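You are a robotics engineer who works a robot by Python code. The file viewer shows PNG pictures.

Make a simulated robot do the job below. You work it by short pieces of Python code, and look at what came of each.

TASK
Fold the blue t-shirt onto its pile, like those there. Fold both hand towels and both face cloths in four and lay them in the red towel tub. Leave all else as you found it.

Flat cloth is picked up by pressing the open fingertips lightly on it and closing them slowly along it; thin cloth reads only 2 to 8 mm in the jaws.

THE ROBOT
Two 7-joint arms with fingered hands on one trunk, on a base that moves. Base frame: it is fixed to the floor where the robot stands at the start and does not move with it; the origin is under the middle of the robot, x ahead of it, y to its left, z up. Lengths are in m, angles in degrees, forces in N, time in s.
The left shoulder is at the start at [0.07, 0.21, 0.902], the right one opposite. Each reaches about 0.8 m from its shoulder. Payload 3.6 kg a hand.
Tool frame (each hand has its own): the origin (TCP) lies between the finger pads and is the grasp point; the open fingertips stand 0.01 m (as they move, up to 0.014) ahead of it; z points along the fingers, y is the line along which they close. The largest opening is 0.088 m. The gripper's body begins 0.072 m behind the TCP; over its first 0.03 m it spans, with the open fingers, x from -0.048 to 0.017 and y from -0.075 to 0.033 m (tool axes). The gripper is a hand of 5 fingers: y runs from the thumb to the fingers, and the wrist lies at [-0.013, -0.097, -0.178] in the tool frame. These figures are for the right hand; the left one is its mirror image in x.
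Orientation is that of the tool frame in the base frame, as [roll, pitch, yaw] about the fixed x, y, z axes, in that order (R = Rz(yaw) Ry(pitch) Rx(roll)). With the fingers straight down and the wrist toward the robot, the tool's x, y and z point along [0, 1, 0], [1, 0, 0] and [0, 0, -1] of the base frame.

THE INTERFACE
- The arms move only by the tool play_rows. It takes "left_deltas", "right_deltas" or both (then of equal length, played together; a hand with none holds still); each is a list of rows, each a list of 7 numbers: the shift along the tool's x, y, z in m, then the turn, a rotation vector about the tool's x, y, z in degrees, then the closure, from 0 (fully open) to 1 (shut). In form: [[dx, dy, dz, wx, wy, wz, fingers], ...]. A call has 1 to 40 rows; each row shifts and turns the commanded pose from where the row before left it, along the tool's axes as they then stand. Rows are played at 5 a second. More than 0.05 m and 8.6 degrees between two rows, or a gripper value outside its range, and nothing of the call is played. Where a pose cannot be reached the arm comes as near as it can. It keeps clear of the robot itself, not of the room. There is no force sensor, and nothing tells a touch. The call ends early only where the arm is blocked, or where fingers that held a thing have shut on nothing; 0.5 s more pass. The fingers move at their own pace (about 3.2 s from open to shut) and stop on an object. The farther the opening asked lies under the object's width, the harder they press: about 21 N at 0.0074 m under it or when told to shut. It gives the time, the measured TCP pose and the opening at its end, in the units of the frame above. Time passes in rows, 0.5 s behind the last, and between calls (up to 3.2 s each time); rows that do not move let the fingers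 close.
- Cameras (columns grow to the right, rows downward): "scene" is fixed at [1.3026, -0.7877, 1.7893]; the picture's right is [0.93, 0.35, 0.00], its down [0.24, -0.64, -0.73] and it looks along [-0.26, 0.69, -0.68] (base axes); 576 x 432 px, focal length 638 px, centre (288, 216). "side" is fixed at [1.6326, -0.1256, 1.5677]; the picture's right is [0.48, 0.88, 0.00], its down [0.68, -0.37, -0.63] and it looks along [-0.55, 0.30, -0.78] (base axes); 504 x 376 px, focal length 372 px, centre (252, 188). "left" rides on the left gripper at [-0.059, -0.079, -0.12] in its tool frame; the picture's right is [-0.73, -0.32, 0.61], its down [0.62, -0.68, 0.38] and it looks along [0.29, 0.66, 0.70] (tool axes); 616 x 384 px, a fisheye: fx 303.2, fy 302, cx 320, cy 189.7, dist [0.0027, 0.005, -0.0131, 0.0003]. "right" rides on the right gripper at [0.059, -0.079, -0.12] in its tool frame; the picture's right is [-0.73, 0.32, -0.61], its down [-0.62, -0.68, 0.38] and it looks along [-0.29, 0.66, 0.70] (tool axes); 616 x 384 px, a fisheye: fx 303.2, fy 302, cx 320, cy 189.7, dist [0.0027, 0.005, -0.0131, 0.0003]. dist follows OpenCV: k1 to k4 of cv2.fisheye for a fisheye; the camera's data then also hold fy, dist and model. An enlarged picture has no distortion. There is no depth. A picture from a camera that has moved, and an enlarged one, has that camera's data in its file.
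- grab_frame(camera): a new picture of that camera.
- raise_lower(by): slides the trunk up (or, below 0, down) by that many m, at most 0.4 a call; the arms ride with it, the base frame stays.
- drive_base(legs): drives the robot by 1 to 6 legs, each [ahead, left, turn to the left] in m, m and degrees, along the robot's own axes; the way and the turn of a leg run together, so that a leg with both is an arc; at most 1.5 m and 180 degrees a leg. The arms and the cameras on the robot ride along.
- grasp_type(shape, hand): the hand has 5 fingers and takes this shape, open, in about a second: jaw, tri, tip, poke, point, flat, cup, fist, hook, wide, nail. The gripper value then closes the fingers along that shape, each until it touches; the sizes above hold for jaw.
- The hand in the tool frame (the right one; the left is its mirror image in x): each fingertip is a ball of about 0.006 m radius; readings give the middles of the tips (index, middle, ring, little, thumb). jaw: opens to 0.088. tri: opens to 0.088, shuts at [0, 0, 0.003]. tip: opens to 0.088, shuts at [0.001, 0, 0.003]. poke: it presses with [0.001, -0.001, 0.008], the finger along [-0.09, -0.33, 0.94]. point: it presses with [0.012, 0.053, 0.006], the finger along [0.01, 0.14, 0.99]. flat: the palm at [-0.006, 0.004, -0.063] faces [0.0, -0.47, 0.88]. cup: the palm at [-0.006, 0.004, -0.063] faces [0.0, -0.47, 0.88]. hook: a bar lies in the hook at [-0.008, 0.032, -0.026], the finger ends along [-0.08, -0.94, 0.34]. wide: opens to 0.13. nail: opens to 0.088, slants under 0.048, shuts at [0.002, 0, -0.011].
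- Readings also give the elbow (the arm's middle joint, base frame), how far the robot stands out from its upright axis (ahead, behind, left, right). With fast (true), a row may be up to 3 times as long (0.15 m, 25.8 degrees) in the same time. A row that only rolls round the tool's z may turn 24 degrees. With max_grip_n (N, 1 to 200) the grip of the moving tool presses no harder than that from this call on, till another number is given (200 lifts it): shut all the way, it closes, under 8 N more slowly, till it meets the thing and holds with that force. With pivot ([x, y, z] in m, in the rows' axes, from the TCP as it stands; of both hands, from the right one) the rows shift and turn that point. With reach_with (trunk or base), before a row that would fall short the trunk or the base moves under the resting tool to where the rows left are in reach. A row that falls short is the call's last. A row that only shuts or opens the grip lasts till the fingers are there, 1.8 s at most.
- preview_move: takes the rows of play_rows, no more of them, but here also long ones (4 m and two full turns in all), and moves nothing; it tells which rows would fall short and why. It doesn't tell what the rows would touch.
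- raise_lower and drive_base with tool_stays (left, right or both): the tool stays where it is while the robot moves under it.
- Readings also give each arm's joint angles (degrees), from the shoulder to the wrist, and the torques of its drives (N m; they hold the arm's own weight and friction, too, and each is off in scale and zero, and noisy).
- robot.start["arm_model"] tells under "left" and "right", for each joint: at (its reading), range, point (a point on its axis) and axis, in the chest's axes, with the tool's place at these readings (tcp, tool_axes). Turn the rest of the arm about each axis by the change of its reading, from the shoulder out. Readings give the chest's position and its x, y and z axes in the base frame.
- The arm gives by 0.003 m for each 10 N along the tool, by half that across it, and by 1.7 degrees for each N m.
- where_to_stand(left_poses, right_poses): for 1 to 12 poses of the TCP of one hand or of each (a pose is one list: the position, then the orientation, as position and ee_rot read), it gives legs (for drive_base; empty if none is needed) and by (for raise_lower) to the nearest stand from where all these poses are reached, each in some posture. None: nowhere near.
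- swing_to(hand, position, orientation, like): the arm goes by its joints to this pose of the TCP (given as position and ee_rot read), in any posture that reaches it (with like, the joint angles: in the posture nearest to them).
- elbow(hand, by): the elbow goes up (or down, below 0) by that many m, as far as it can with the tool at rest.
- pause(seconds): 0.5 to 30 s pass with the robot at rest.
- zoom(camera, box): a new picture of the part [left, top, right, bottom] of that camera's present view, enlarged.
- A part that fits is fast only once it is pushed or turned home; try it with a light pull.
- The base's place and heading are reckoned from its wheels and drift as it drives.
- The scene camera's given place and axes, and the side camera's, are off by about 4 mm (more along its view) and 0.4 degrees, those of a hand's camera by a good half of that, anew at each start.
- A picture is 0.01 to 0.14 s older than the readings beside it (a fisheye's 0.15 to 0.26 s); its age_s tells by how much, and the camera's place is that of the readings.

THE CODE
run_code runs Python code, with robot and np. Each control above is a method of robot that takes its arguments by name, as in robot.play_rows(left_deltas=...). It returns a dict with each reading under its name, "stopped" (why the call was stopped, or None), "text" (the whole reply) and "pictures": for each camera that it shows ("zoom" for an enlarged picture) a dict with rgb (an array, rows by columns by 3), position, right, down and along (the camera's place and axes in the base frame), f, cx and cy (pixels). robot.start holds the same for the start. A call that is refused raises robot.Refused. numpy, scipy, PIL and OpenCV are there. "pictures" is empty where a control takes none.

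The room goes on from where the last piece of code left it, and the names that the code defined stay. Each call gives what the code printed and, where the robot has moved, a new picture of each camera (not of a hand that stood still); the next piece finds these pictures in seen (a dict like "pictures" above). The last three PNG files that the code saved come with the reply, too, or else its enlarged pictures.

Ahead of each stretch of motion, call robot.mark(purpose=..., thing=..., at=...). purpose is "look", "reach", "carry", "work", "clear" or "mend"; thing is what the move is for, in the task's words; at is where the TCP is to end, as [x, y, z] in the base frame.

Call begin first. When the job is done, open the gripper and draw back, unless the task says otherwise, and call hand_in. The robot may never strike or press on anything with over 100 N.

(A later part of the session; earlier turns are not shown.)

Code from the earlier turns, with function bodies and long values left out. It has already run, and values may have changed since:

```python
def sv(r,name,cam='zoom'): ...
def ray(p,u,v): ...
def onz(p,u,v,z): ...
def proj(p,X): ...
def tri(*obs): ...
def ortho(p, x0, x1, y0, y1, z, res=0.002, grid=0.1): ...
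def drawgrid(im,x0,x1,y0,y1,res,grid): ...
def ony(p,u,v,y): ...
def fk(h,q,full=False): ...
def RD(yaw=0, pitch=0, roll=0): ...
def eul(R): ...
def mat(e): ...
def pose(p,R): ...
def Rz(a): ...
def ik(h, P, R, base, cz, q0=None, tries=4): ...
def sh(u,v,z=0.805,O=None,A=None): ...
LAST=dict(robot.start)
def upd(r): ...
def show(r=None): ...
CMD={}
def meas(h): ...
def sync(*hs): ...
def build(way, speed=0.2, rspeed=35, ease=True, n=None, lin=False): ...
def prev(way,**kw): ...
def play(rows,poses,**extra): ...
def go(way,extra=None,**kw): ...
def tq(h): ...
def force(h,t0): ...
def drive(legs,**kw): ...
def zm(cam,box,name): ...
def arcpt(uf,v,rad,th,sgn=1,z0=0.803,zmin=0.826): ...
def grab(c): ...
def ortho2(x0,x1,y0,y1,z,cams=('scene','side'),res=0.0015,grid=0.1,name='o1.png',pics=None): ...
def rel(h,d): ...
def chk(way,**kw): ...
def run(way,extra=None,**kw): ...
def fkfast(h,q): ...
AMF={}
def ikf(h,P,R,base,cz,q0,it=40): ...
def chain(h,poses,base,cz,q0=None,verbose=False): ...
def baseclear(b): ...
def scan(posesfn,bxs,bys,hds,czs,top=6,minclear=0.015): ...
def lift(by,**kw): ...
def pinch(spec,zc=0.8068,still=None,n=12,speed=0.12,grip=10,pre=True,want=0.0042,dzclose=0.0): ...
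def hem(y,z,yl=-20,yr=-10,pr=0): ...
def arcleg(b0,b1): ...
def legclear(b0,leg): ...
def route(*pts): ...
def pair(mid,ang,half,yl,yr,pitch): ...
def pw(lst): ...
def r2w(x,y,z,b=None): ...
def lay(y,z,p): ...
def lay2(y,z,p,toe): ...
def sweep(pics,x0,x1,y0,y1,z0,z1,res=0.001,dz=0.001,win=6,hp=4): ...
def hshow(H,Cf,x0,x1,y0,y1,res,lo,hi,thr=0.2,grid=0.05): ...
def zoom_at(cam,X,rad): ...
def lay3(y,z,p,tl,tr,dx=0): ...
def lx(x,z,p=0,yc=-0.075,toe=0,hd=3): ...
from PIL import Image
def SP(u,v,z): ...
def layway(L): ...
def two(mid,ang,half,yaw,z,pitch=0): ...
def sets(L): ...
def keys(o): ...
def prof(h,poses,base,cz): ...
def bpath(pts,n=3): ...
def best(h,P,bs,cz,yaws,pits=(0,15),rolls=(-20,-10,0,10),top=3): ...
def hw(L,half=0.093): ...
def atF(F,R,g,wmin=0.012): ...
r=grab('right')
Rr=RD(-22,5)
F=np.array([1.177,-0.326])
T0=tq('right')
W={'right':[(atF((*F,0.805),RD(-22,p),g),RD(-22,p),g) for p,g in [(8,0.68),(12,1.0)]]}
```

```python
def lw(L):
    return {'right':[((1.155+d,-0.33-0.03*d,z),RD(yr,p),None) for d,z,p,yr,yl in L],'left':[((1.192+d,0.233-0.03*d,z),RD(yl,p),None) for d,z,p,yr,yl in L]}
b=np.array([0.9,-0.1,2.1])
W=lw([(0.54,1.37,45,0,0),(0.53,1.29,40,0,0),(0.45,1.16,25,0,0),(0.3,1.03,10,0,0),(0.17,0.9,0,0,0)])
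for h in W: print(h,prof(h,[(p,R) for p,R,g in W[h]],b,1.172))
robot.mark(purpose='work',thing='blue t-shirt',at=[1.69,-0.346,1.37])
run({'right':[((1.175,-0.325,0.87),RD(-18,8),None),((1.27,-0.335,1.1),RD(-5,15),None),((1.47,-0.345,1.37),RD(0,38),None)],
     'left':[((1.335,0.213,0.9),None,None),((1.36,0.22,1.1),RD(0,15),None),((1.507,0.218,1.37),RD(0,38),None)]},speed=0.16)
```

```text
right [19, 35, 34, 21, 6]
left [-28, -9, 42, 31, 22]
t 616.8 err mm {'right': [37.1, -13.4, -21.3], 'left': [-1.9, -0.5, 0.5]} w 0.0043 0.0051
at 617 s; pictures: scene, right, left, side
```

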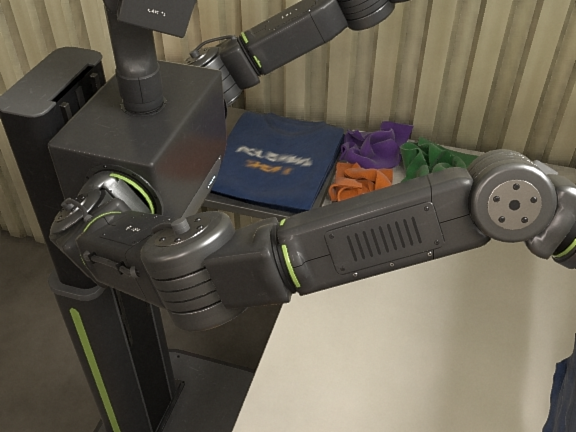

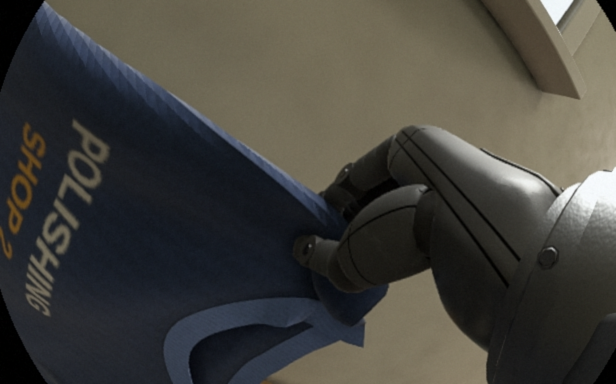

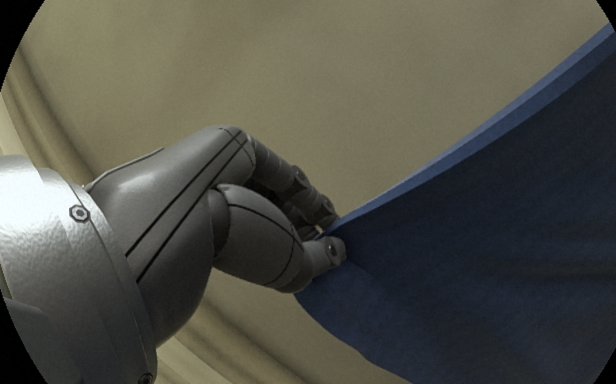

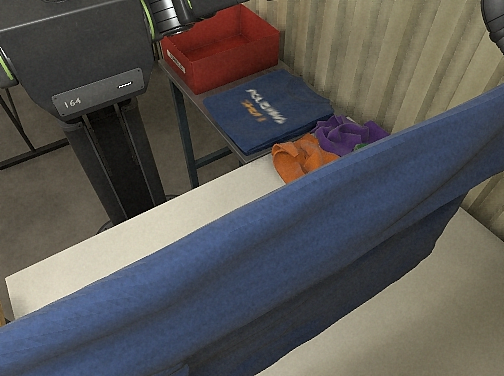

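```python
print(LAST['text'] if 'text' in LAST else LAST)
print(CMD['right'][0],meas('right')[0])
r=robot.grab_frame(camera='right'); print(r['text'][:900])
```

```text
t: 0.0
left_position: [0.5048, 0.2116, 0.9149]
left_ee_rot: [180.0, 0.1, 90.1]
left_width: 0.0877
left_shape: jaw
left_fingertips: [[-0.0044, 0.0484, 0.0014], [0.0095, 0.0494, 0.0027], [0.0228, 0.0504, -0.0006], [0.0364, 0.0481, -0.0164], [0.0001, -0.0505, 0.0012]]
left_joint angles: [145.2, 51.1, -122.2, 111.1, 94.4, -69.4, 56.1]
left_joint torques: [8.61, -5.15, 4.74, -3.12, -0.29, 0.29, -0.03]
left_elbow: [0.204, 0.434, 1.067]
right_position: [0.4734, 0.0173, 0.9117]
right_ee_rot: [-179.9, 0.0, 90.0]
right_width: 0.0877
right_shape: jaw
right_fingertips: [[0.0049, 0.0499, 0.0019], [-0.0082, 0.0499, 0.003], [-0.0231, 0.0503, 0.0001], [-0.0356, 0.0478, -0.0161], [0.0, -0.0499, 0.0014]]
right_joint angles: [143.1, 14.7, -114.0, 103.3, -78.5, 67.6, -96.9]
right_joint torques: [16.32, 1.58, 2.81, -3.71, -0.32, 0.1, 0.05]
right_elbow: [0.262, -0.262, 1.138]
trunk travel left (down, up): [-0.438, 0.502]
robot x, y, heading: [0.002, 0.0023, -0.2]
stands out: [0.57, 0.27, 0.51, 0.32]
chest position: [0.0023, 0.0008, 0.9024]
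chest axes: [[1.0, 0.0, -0.0025], [0.0, 1.0, -0.0009], [0.0025, 0.0009, 1.0]]
[ 1.47  -0.345  1.37 ] [ 1.5071 -0.3584  1.3487]
taken
at 619 s; pictures: none, as the robot has not moved
```

```python
p=r['pictures']['right']
A_=np.array([[-0.73,0.32,-0.61],[-0.62,-0.68,0.38],[-0.29,0.66,0.70]]); B_=np.array([p['right'],p['down'],p['along']])
Rt=B_.T@np.linalg.inv(A_.T); print(np.array(p['position'])-Rt@np.array([0.059,-0.079,-0.12]))
print(LAST['right_joint angles'],LAST['right_ee_rot'],LAST['right_elbow'],LAST['right_joint torques']); print(np.degrees(AMF['right']['rg']).round())
print(robot.preview_move(right_deltas=[[0,0,0,0,0,0,1.0]])['text'])
```

```text
[ 1.5054 -0.3579  1.3489]
[125.1, 32.8, -105.7, 52.1, -97.6, 44.5, -150.2] [145.8, -1.7, 89.9] [1.062, -0.446, 1.329] [23.47, -1.87, 3.33, -2.1, -0.26, -0.32, 0.04]
[[ -66.  170.]
 [ -23.  147.]
 [-147.  147.]
 [   2.  144.]
 [-164.  164.]
 [ -81.   81.]
 [-172.  172.]]
every row is in reach
right fingertips at the last pose, as now bent (base frame): [[1.519, -0.354, 1.352], [1.517, -0.368, 1.35], [1.512, -0.381, 1.35], [1.505, -0.394, 1.359], [1.505, -0.356, 1.346]]
at 619 s; pictures: scene, side
```

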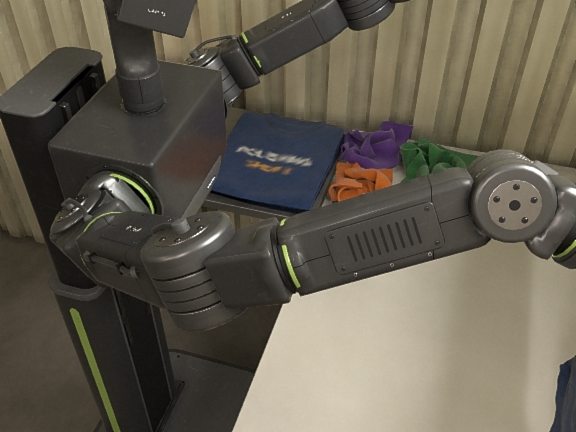

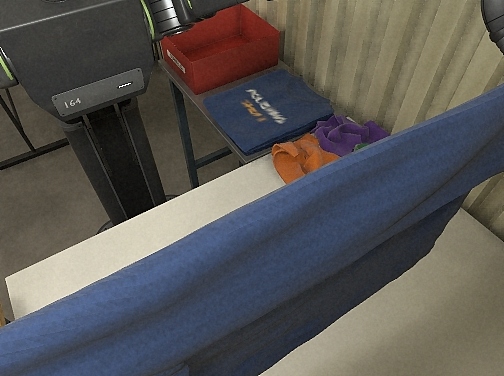

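```python
sync()
drive(route([0.915,-0.098,2.5]))
print(meas('right')[0],meas('left')[0])
b=np.array(LAST['robot x, y, heading'])
W=lw([(0.515,1.35,48,0,0),(0.515,1.28,42,0,0),(0.45,1.16,25,0,0),(0.3,1.03,10,0,0),(0.185,0.91,0,0,0)])
for h in W: print(h,prof(h,[(p,R) for p,R,g in W[h]],b,1.172))
run(W,speed=0.14)
ortho2(1.0,1.7,-0.5,0.45,0.803,name='c.png')
```

```text
leg [ 0.165 -0.     0.4  ] clear 0.02
drive -> [0.9163, -0.0969, 2.5] t 621.4 stopped None w 0.0043 0.0051
[ 1.6732 -0.3478  1.3496] [1.6682 0.228  1.3714]
right [38, 36, 32, 20, 5]
left [14, 23, 39, 29, 21]
t 628.0 err mm {'right': [1.5, 0.5, -0.9], 'left': [1.2, -0.2, -0.5]} w 0.0043 0.0051
at 628 s; pictures: scene, right, left, side, c.png
```

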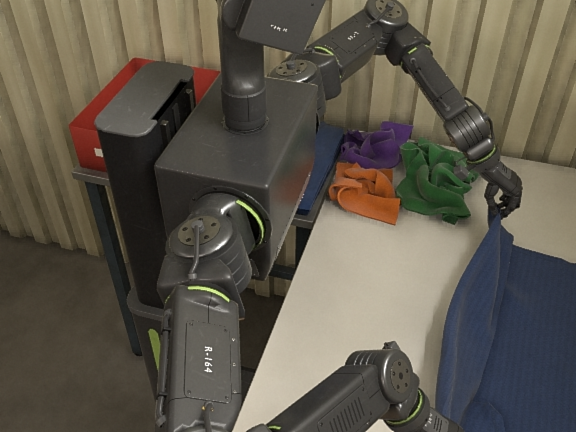

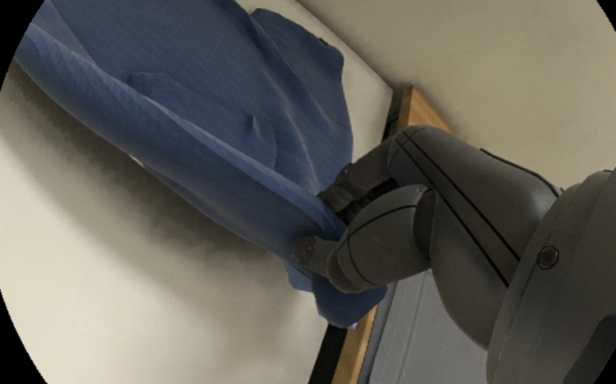

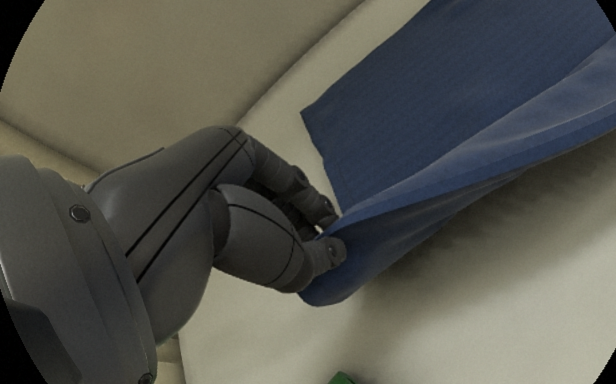

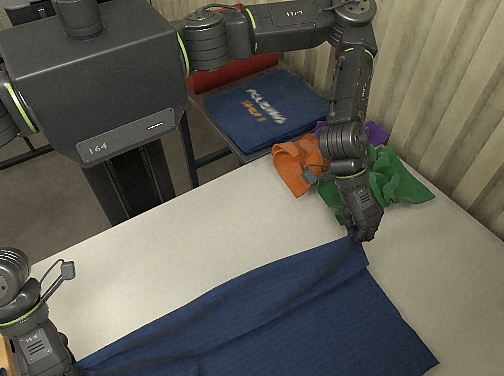

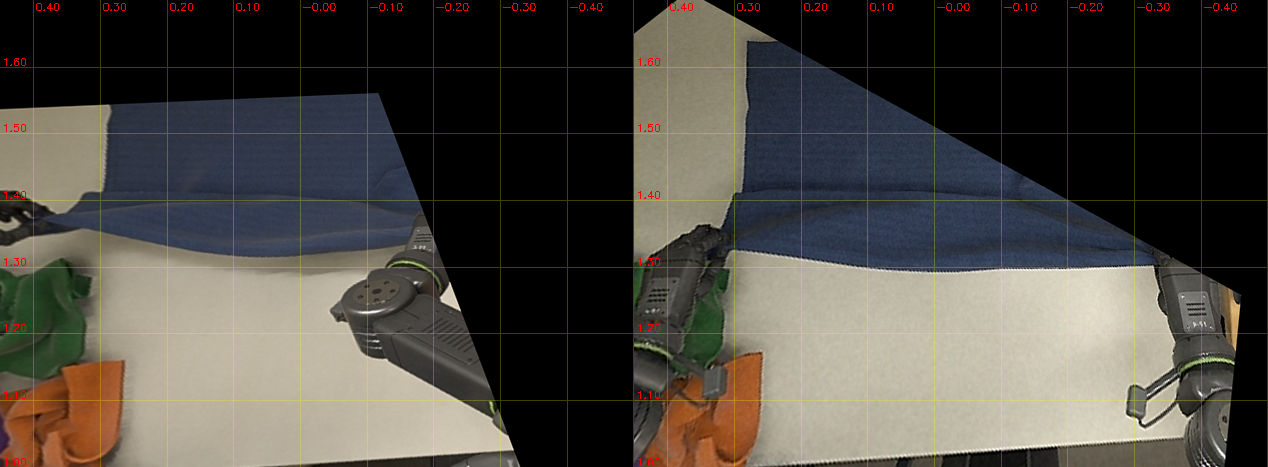

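```python
drive([[-0.15,0,0]])
print(meas('right')[0],meas('left')[0])
run({'right':[((1.165,-0.335,0.84),RD(-3,0),None)],'left':[((1.203,0.232,0.84),RD(-2,0),None)]},speed=0.09)
ortho2(1.0,1.7,-0.5,0.45,0.803,name='c.png')
Image.fromarray(ortho(grab('right'),1.1,1.7,-0.48,0.0,0.805,res=0.0006,grid=0.05)).save('a.png')
```

```text
drive -> [0.7683, -0.1045, 2.3] t 630.1 stopped None w 0.0043 0.0051
[ 1.1903 -0.342   0.91  ] [1.2274 0.2205 0.9105]
t 632.2 err mm {'right': [0.6, -0.1, -0.6], 'left': [1.4, -0.2, -0.9]} w 0.0043 0.0051
at 632 s; pictures: scene, right, left, side, c.png, a.png
```

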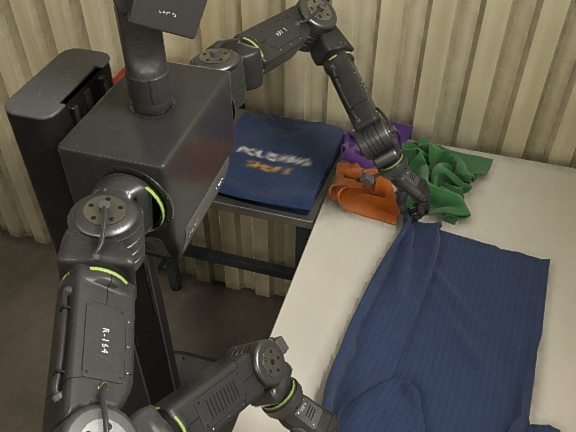

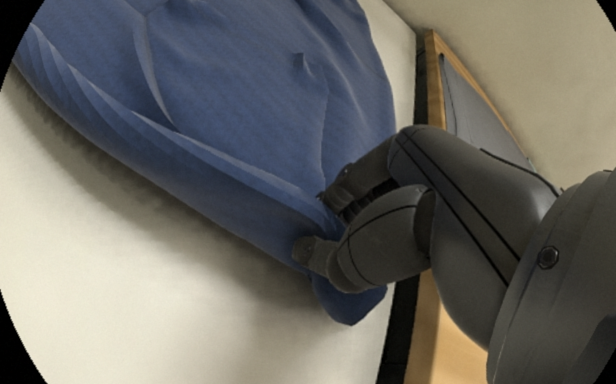

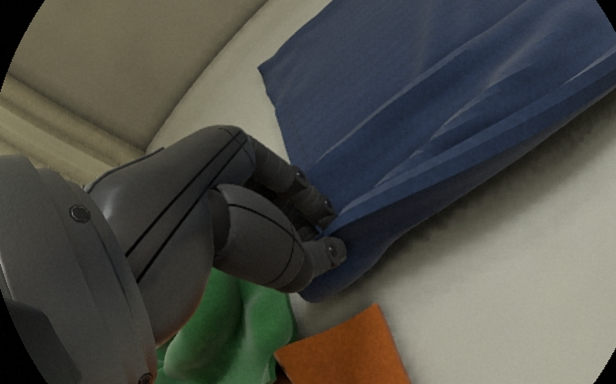

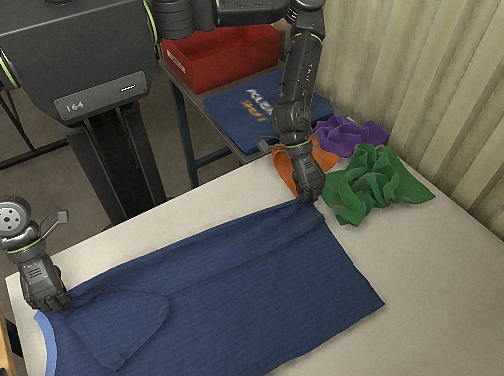

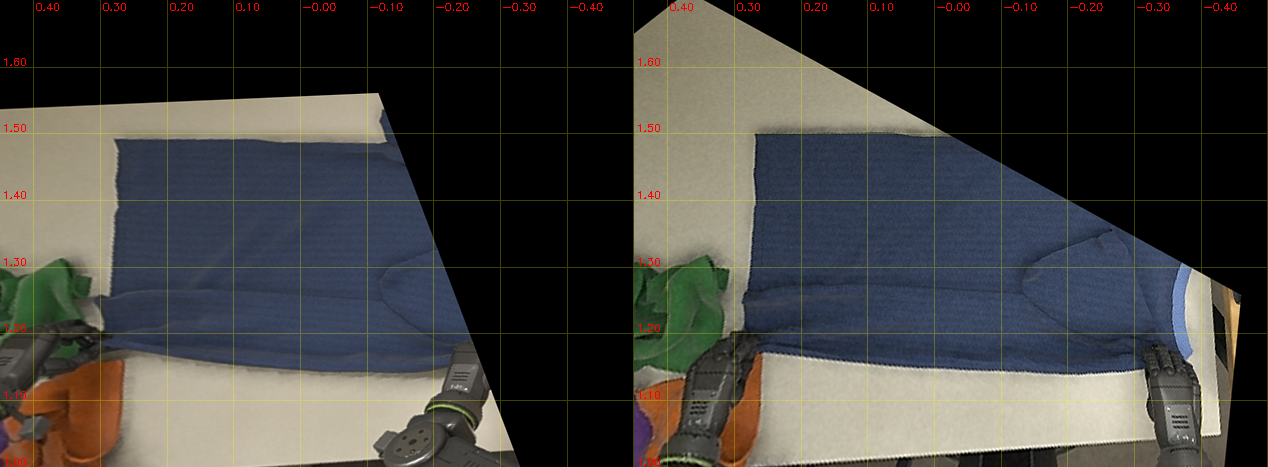

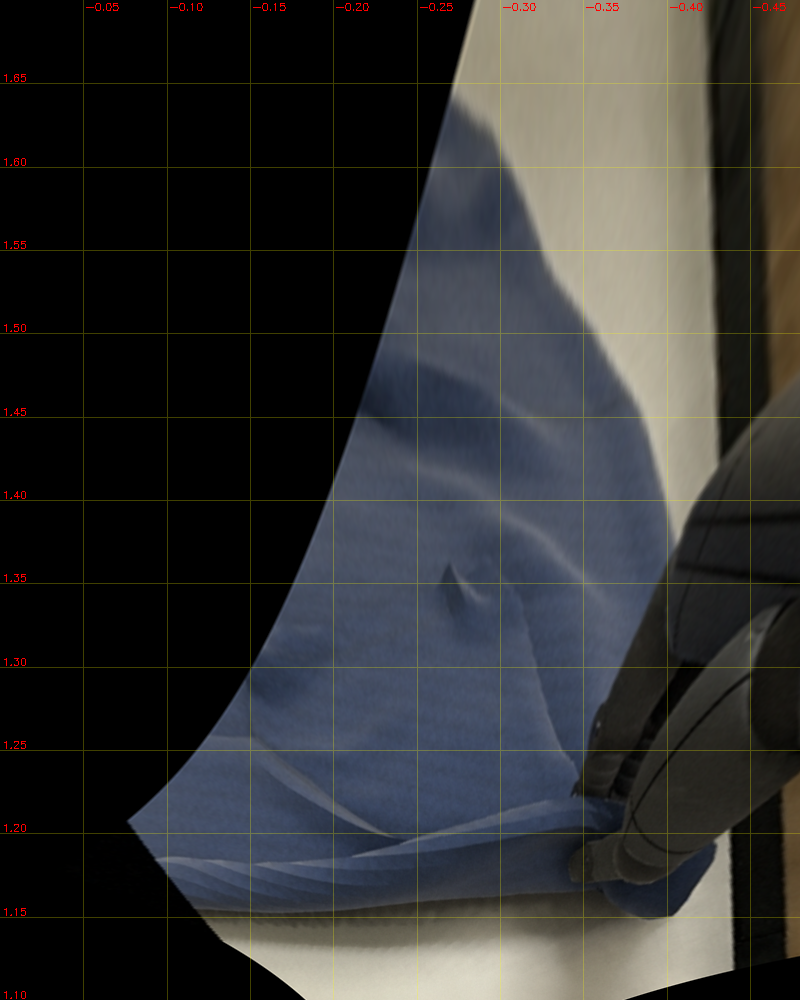

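```python
run({'right':[((1.158,-0.335,0.821),None,None)],'left':[((1.197,0.23,0.821),None,None)]},speed=0.06)
robot.mark(purpose='clear',thing='blue t-shirt',at=[1.2,-0.3,0.93])
run({'right':[((1.143,-0.334,0.821),RD(-3,-5),0.6)],'left':[((1.182,0.229,0.821),RD(-2,-5),0.6)]},n=6,ease=False)
run({'right':[((1.112,-0.333,0.821),RD(-3,-10),None),((1.105,-0.333,0.86),None,None),((1.22,-0.31,0.92),RD(-3,0),0.55),((1.41,-0.29,0.92),RD(0,5),None)],
     'left':[((1.152,0.226,0.823),RD(-2,-10),None),((1.148,0.222,0.865),None,None),((1.24,0.21,0.92),RD(0,0),0.5),((1.35,0.2,0.92),RD(0,0),None)]},speed=0.17)
ortho2(1.0,1.7,-0.5,0.45,0.803,name='c.png',res=0.0012,grid=0.05)
```

```text
t 634.8 err mm {'right': [2.6, -0.5, 0.9], 'left': [1.2, -0.3, -0.5]} w 0.0043 0.0051
t 636.5 err mm {'right': [0.7, 0.0, -0.2], 'left': [1.0, -0.3, -1.1]} w 0.0324 0.0328
right hand would fall short: row 3, 4 (row 3: joint 4 at its end (1 is at the shoulder); short by 0.008 m and 0.0 degrees; another posture of the arm reaches the last pose; with reach_with the robot looks for a place from which the rows are in reach)
left fingertips at the last pose, as now bent (base frame): [[1.375, 0.194, 0.915], [1.374, 0.209, 0.915], [1.375, 0.222, 0.919], [1.377, 0.235, 0.929], [1.327, 0.199, 0.916]]
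right fingertips at the last pose, as now bent (base frame): [[1.434, -0.285, 0.917], [1.435, -0.299, 0.918], [1.435, -0.313, 0.921], [1.436, -0.326, 0.931], [1.387, -0.29, 0.914]]
Traceback (most recent call last):
  File "code190", line 4, in <module>
    run({'right':[((1.112,-0.333,0.821),RD(-3,-10),None),((1.105,-0.333,0.86),None,None),((1.22,-0.31,0.92),RD(-3,0),0.55),((1.41,-0.29,0.92),RD(0,5),None)],
    ~~~^^^^^^^^^^^^^^^^^^^^^^^^^^^^^^^^^^^^^^^^^^^^^^^^^^^^^^^^^^^^^^^^^^^^^^^^^^^^^^^^^^^^^^^^^^^^^^^^^^^^^^^^^^^^^^^^^^^^^^^^^^^^^^^^^^^^^^^^^^^^^^^^^^^^^^
  File "code29", line 15, in run
    if not ok: raise RuntimeError('not in reach')
               ^^^^^^^^^^^^^^^^^^^^^^^^^^^^^^^^^^
RuntimeError: not in reach
at 637 s; pictures: scene, right, left, side
```

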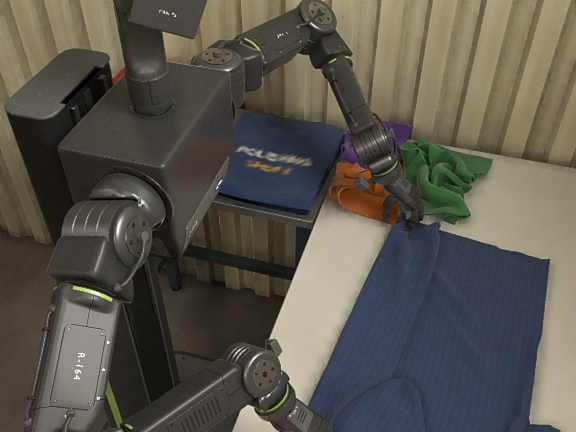

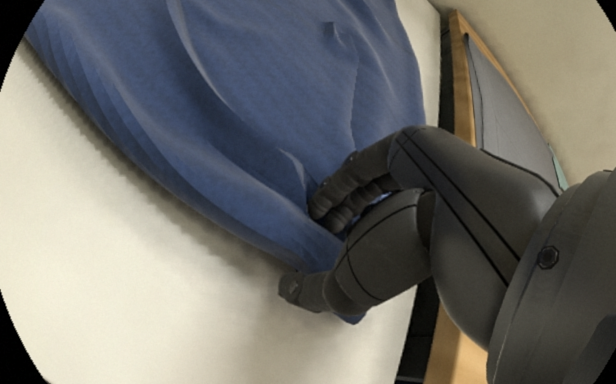

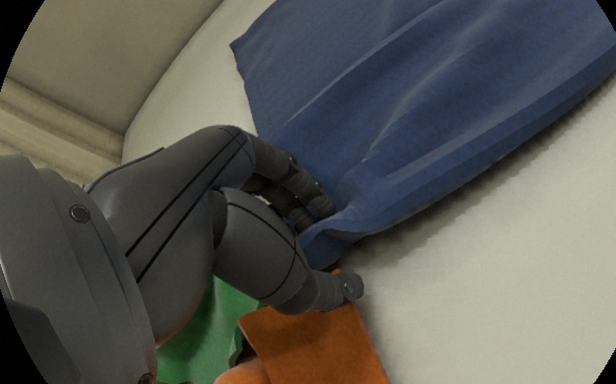

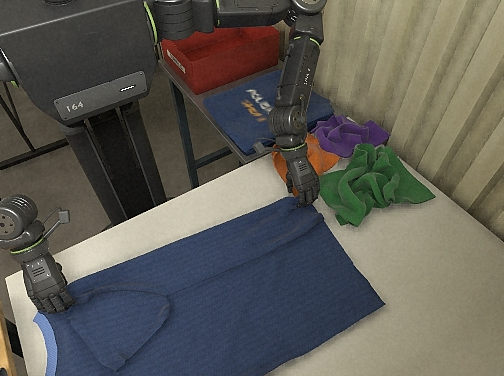

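```python
run({'right':[((1.124,-0.333,0.822),RD(-3,-14),None),((1.124,-0.333,0.862),RD(-3,-16),None),((1.23,-0.31,0.92),RD(-3,-3),0.55),((1.41,-0.29,0.92),RD(0,5),None)],
     'left':[((1.158,0.226,0.823),RD(-2,-10),None),((1.154,0.222,0.865),None,None),((1.24,0.21,0.92),RD(0,0),0.5),((1.35,0.2,0.92),RD(0,0),None)]},speed=0.17)
ortho2(1.0,1.7,-0.5,0.45,0.803,name='c.png',res=0.0012,grid=0.05)
r0=grab('right'); Image.fromarray(ortho(r0,1.3,1.7,-0.45,-0.05,0.805,res=0.0005,grid=0.05)).save('a.png')
```

```text
t 639.9 err mm {'right': [1.2, 0.3, -0.6], 'left': [1.2, -0.5, -0.6]} w 0.0429 0.0382
at 640 s; pictures: scene, right, left, side, c.png, a.png
```

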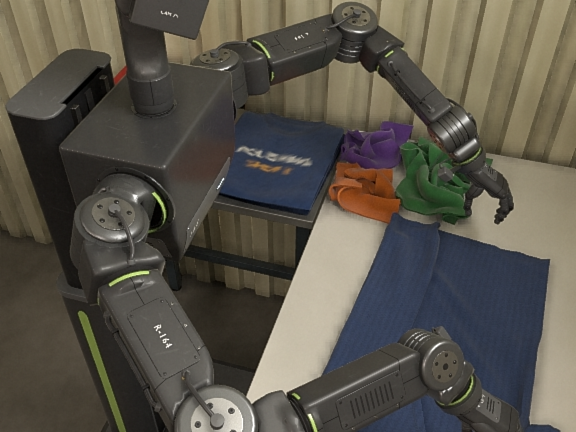

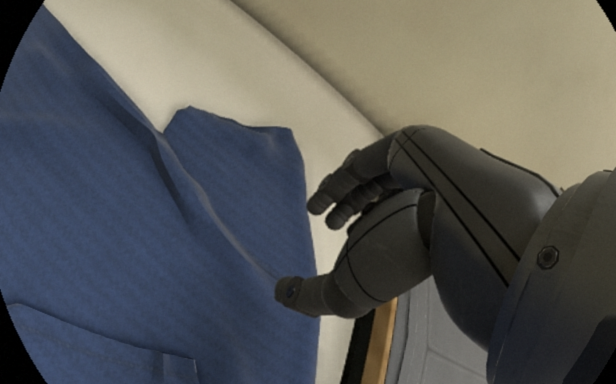

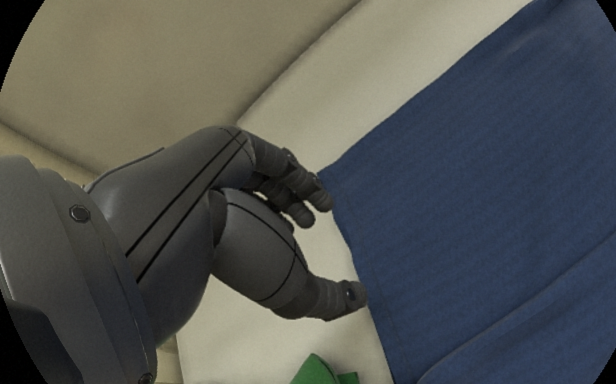

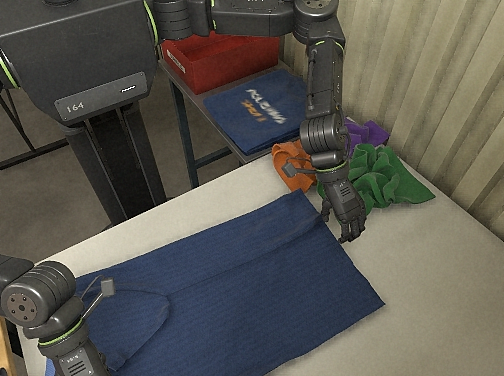

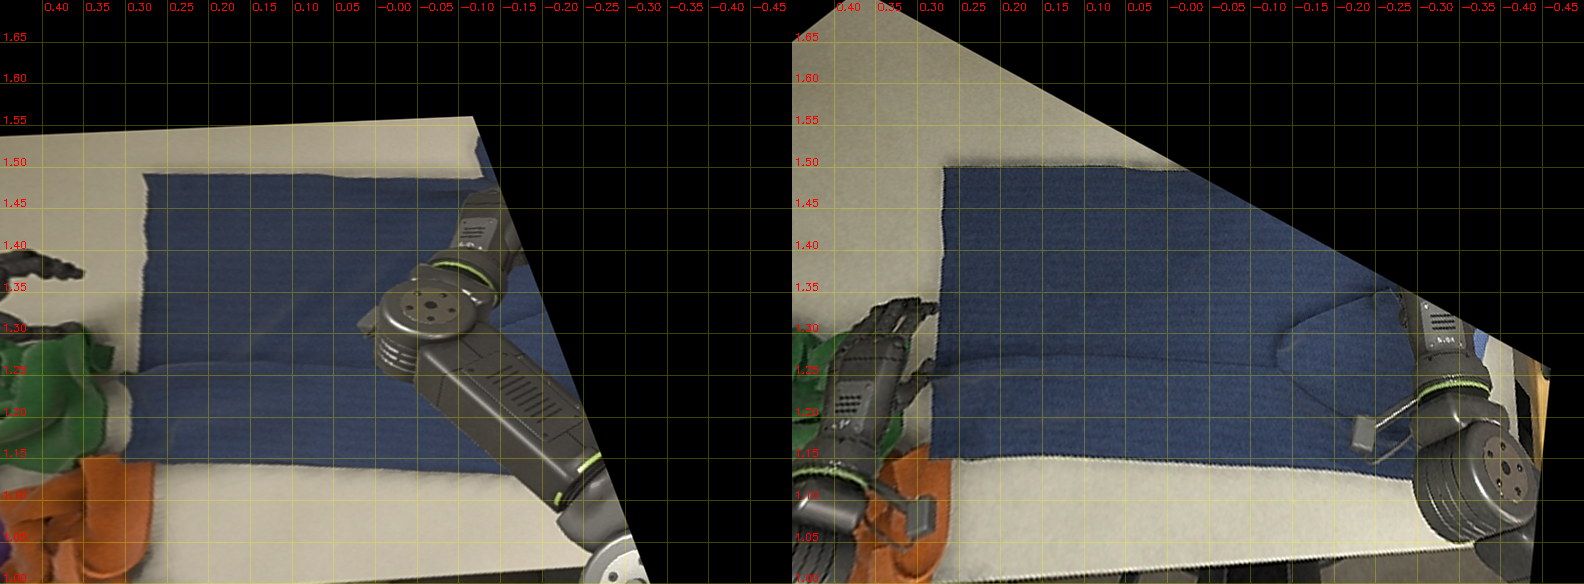

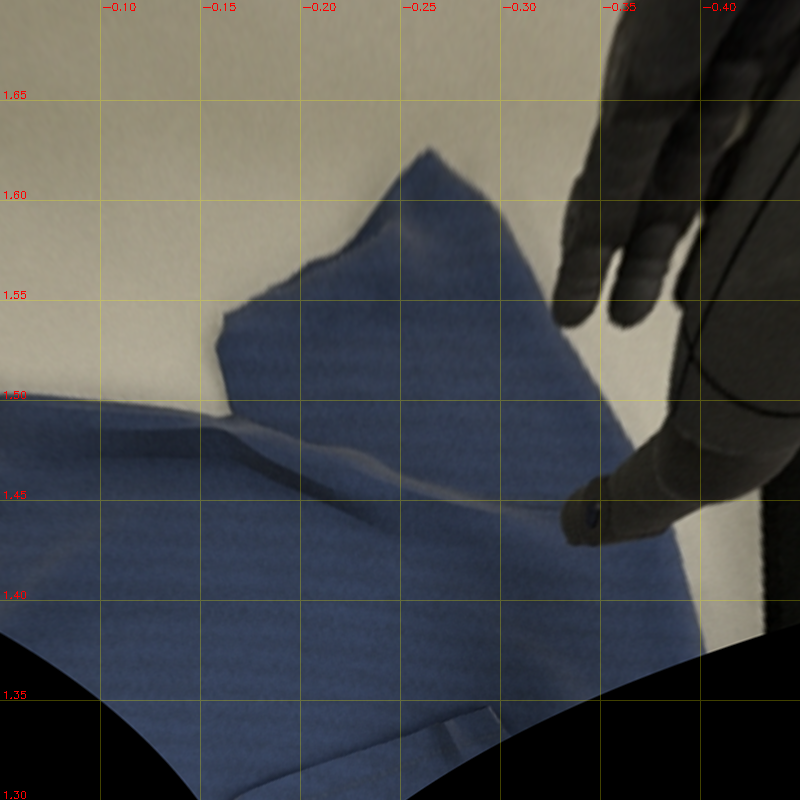

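```python
robot.mark(purpose='reach',thing='blue t-shirt, far cuff and hem corner',at=[1.61,-0.27,0.81])
drive(route([0.915,-0.098,2.5]))
run({'right':[((1.607,-0.275,0.87),RD(5,0),0.5)],'left':[((1.49,0.218,0.87),RD(-2,0),0.48)]},speed=0.12)
l=grab('left'); r=grab('right')
Image.fromarray(np.hstack([ortho(l,1.42,1.56,0.13,0.29,0.806,res=0.00025,grid=0.02),ortho(r,1.52,1.66,-0.34,-0.18,0.806,res=0.00025,grid=0.02)])).save('a.png')
```

```text
leg [0.147 0.    0.2  ] clear 0.02
drive -> [0.917, -0.0951, 2.6] t 642.1 stopped None w 0.0429 0.0382
t 643.5 err mm {'right': [0.6, -0.4, -0.3], 'left': [0.4, 0.5, -0.2]} w 0.0449 0.0429
Traceback (most recent call last):
  File "code192", line 5, in <module>
    Image.fromarray(np.hstack([ortho(l,1.42,1.56,0.13,0.29,0.806,res=0.00025,grid=0.02),ortho(r,1.52,1.66,-0.34,-0.18,0.806,res=0.00025,grid=0.02)])).save('a.png')
                    ~~~~~~~~~^^^^^^^^^^^^^^^^^^^^^^^^^^^^^^^^^^^^^^^^^^^^^^^^^^^^^^^^^^^^^^^^^^^^^^^^^^^^^^^^^^^^^^^^^^^^^^^^^^^^^^^^^^^^^^^^^^^^^^^
ValueError: all the input array dimensions except for the concatenation axis must match exactly, but along dimension 0, the array at index 0 has size 561 and the array at index 1 has size 560
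at 644 s; pictures: scene, right, left, side
```

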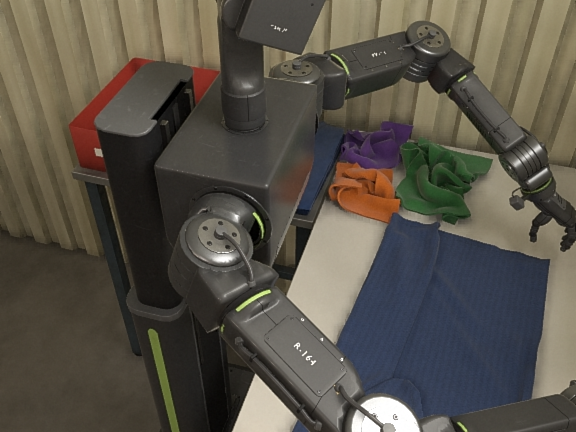

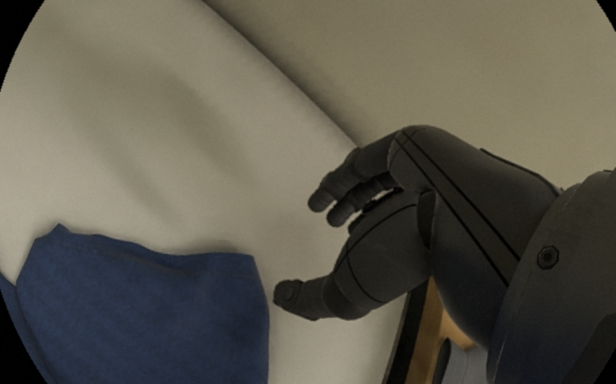

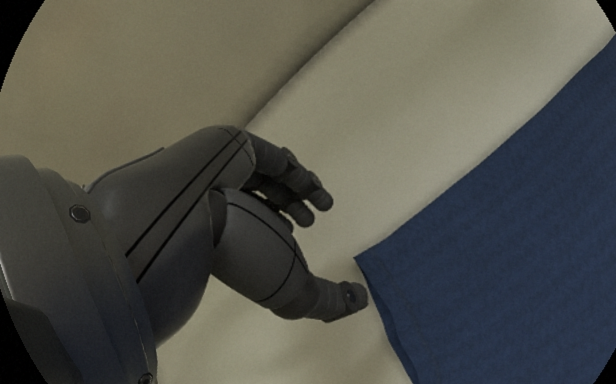

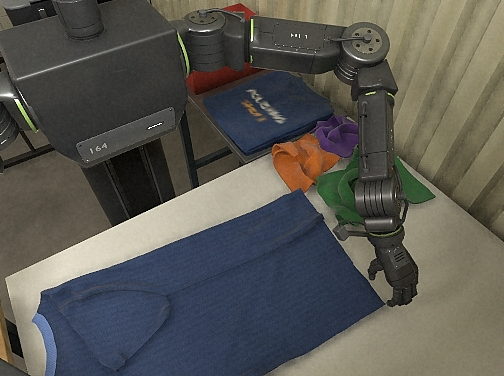

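```python
def hs(*ims):
    H=max(i.shape[0] for i in ims); return np.hstack([np.pad(i,((0,H-i.shape[0]),(0,0),(0,0))) for i in ims])
Image.fromarray(hs(ortho(l,1.42,1.56,0.13,0.29,0.806,res=0.00025,grid=0.02),ortho(r,1.52,1.66,-0.34,-0.18,0.806,res=0.00025,grid=0.02))).save('a.png')
print(tri((r0,290,128),(r,253,256)))
```

```text
(array([ 1.6046, -0.2623,  0.8221]), [0.002, 0.002])
at 644 s; pictures: a.png
```

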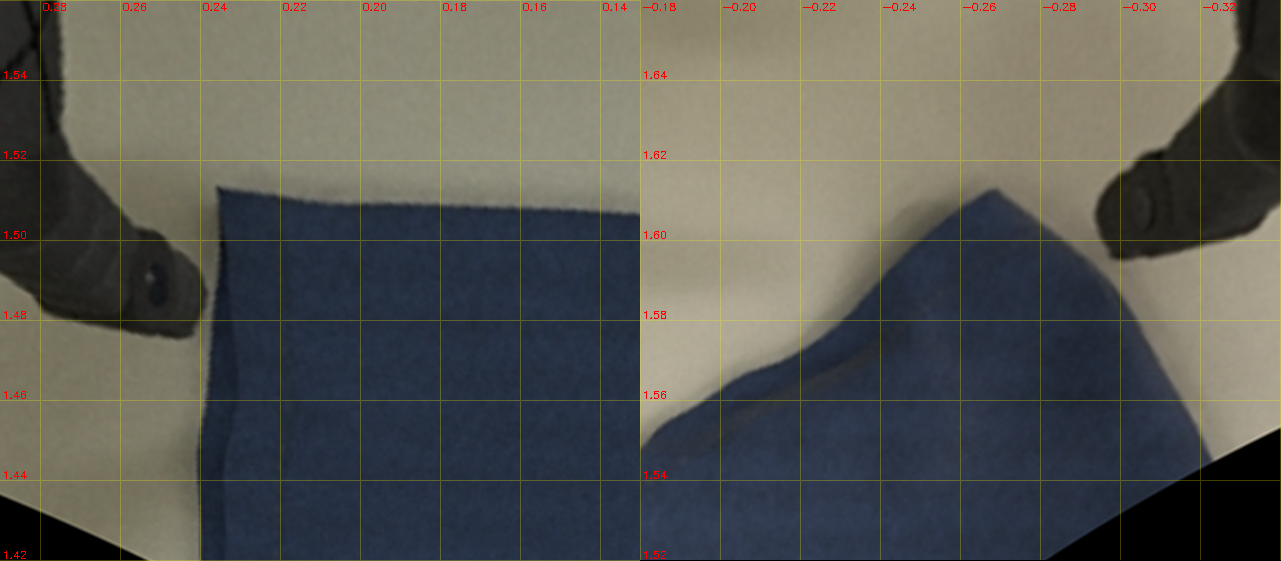

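```python
pinch({'right':((1.595,-0.266),RD(5,-2)),'left':((1.499,0.212),RD(-2,-2))},zc=0.8062,still={'right':-1,'left':-1},grip=13,pre=False,want=0.005)
zm('right',[200,150,380,330],'a.png'); zm('left',[250,150,430,330],'b.png')
```

```text
t 645.0 err mm {'right': [1.0, -0.5, -0.7], 'left': [0.6, 0.6, -0.3]} w 0.0449 0.0429
t 646.1 err mm {'right': [0.5, -0.4, 4.5], 'left': [0.5, 0.1, 4.4]} w 0.0456 0.0437
press {'right': array([-1.5, -0.8, 11.7]), 'left': array([0.5, 0.4, 8.3])}
t 649.1 err mm {'right': [1.3, 0.2, 3.3], 'left': [1.3, 0.3, 3.6]} w 0.009 0.0101
closed {'right': array([1. , 0.6, 8.9]), 'left': array([ 4.1, -0.6,  7.2])}
right [1.5784, -0.2674, 0.8095] [[0.0052, 0.0097, 0.0024], [-0.0098, 0.0108, 0.0018], [-0.023, 0.0059, -0.0002], [-0.0358, 0.0083, -0.0112], [0.0013, -0.0025, 0.0003]]
left [1.4814, 0.213, 0.8098] [[-0.0049, 0.01, 0.0029], [0.0088, 0.0094, 0.0031], [0.0225, 0.0059, 0.001], [0.0354, 0.0078, -0.0099], [-0.0012, -0.0033, -0.0006]]
at 649 s; pictures: scene, right, left, side, a.png, b.png
```

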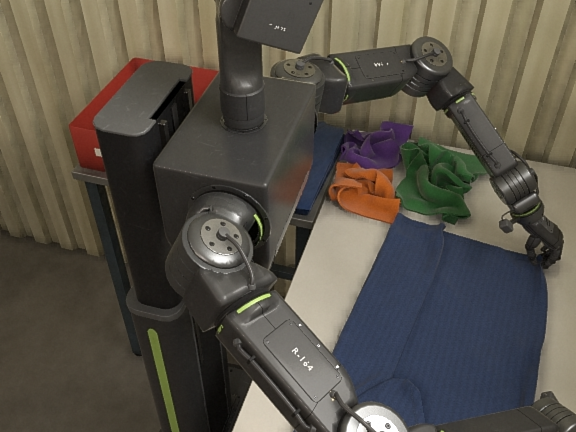

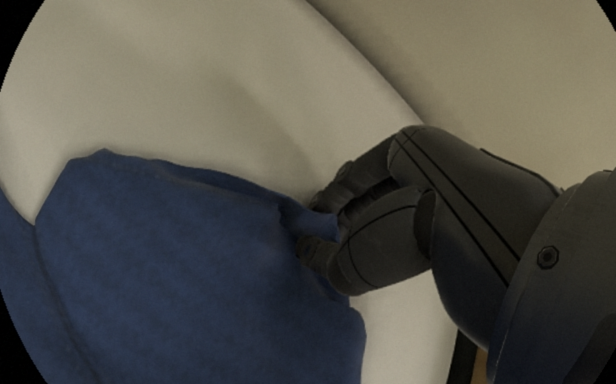

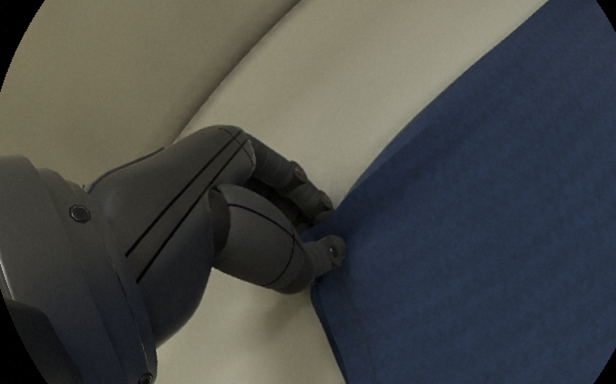

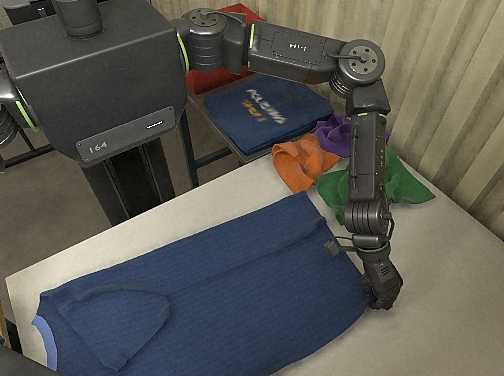

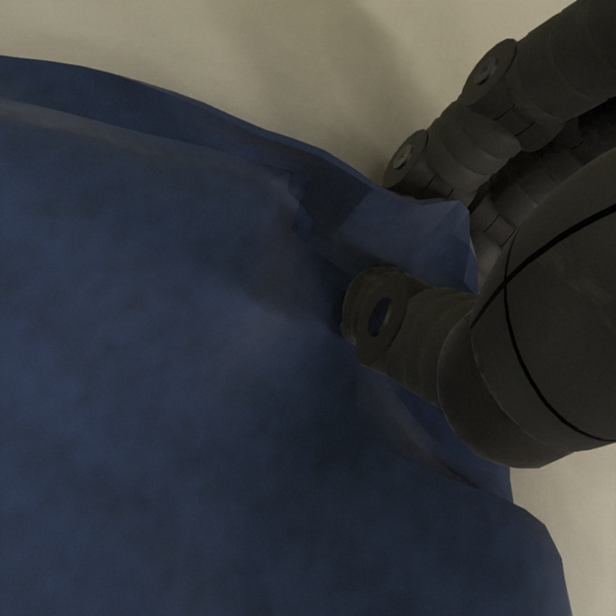

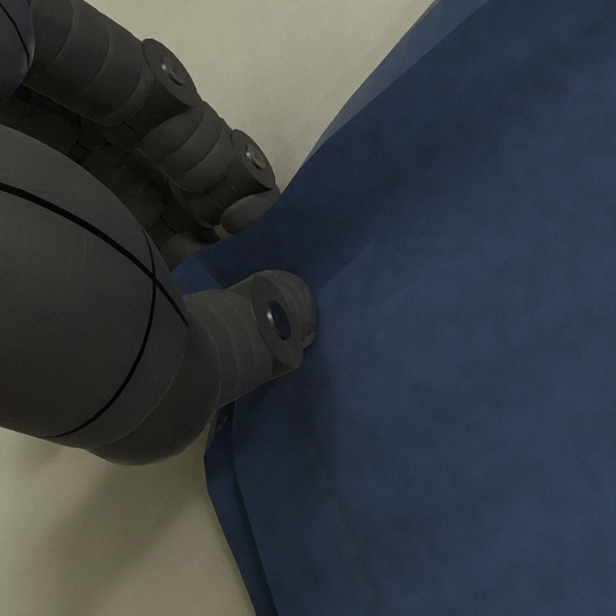

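```python
robot.mark(purpose='work',thing='blue t-shirt, far side fold',at=[1.24,-0.29,0.83])
run({'right':[((1.582,-0.272,0.822),None,None),((1.595,-0.295,0.835),RD(-3,0),None)],'left':[((1.488,0.212,0.822),None,None),((1.525,0.203,0.826),RD(-4,0),None)]},speed=0.07)
ortho2(1.0,1.6,-0.5,0.35,0.803,name='c.png',res=0.0012,grid=0.05)
```

```text
t 650.9 err mm {'right': [-0.3, -0.5, -0.7], 'left': [-0.4, 0.4, -0.7]} w 0.0066 0.0059
at 651 s; pictures: scene, right, left, side, c.png
```

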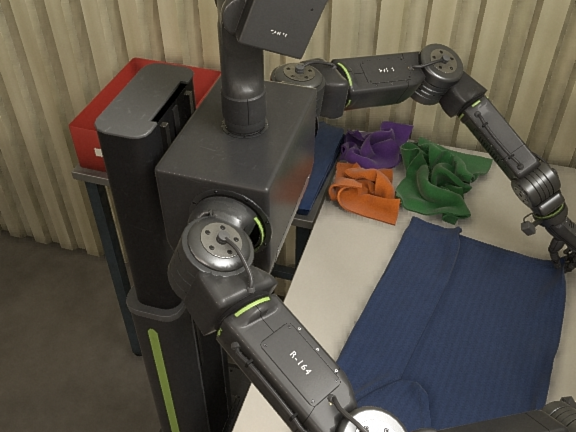

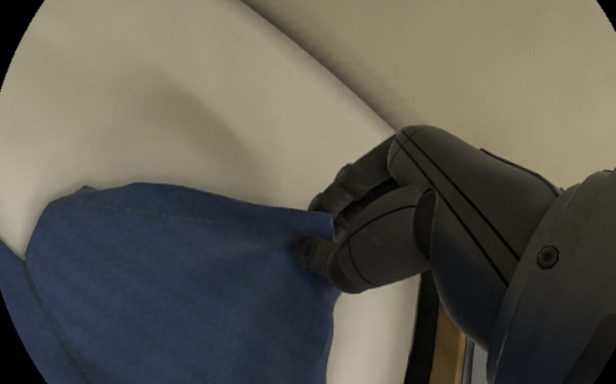

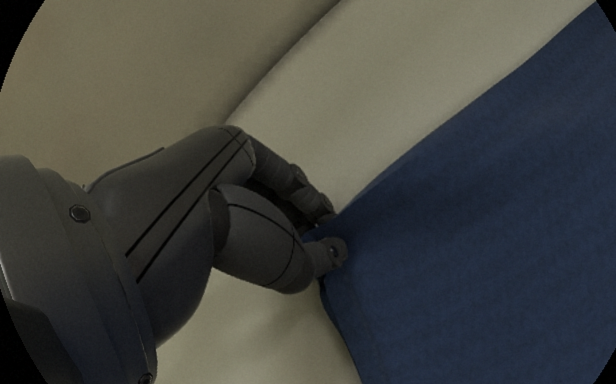

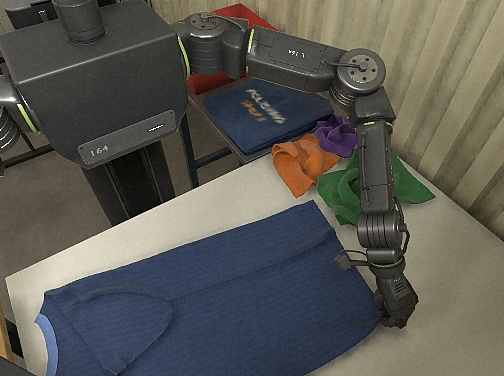

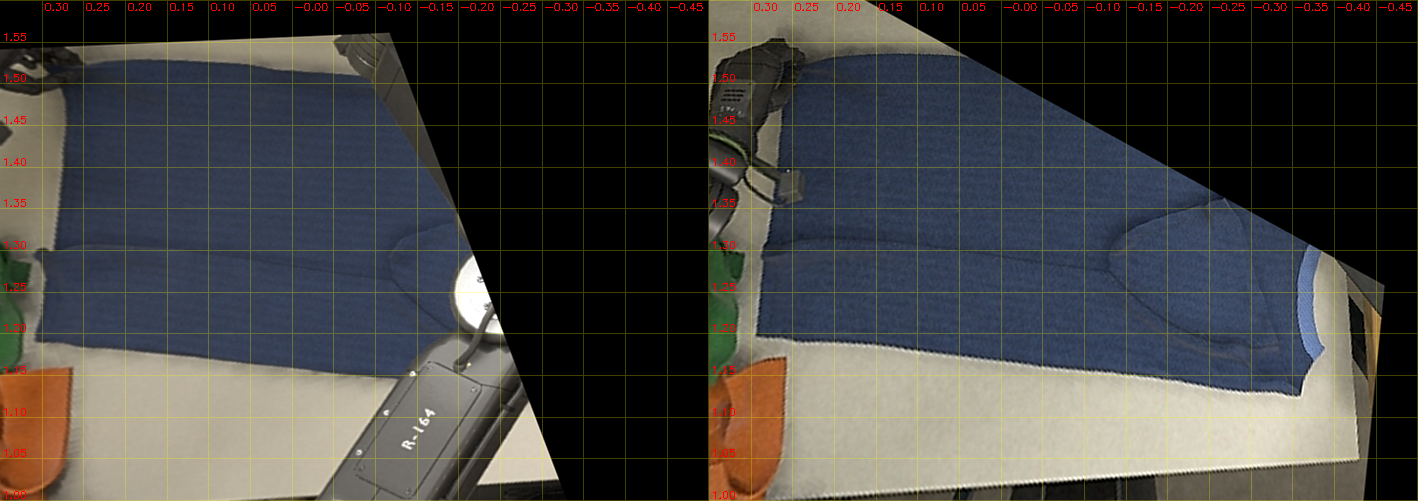

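```python
run({'right':[((1.54,-0.285,0.935),RD(-6),None)],'left':[((1.528,0.207,0.842),None,None)]},speed=0.12)
drive([[-0.10,0,0]])
print(meas('right')[0],meas('left')[0])
run({'right':[((1.35,-0.277,0.925),RD(-6,-3),None),((1.235,-0.265,0.838),RD(-6,-12),None)],'left':[((1.427,0.208,0.835),None,None),((1.425,0.212,0.825),RD(-6),None)]},speed=0.12)
ortho2(1.0,1.6,-0.5,0.35,0.803,name='c.png',res=0.0012,grid=0.05)
r=grab('right'); Image.fromarray(ortho(r,1.1,1.5,-0.47,-0.02,0.81,res=0.0006,grid=0.05)).save('a.png')
```

```text
t 652.8 err mm {'right': [-0.1, -0.5, -0.8], 'left': [0.0, 0.5, -0.4]} w 0.0066 0.0059
drive -> [0.8109, -0.1029, 2.7] t 654.9 stopped None w 0.0066 0.0059
[ 1.441  -0.2909  0.934 ] [1.4295 0.2019 0.841 ]
t 658.3 err mm {'right': [0.2, -0.3, -0.5], 'left': [-0.2, -0.2, 0.1]} w 0.0066 0.0059
at 658 s; pictures: scene, right, left, side, c.png, a.png
```

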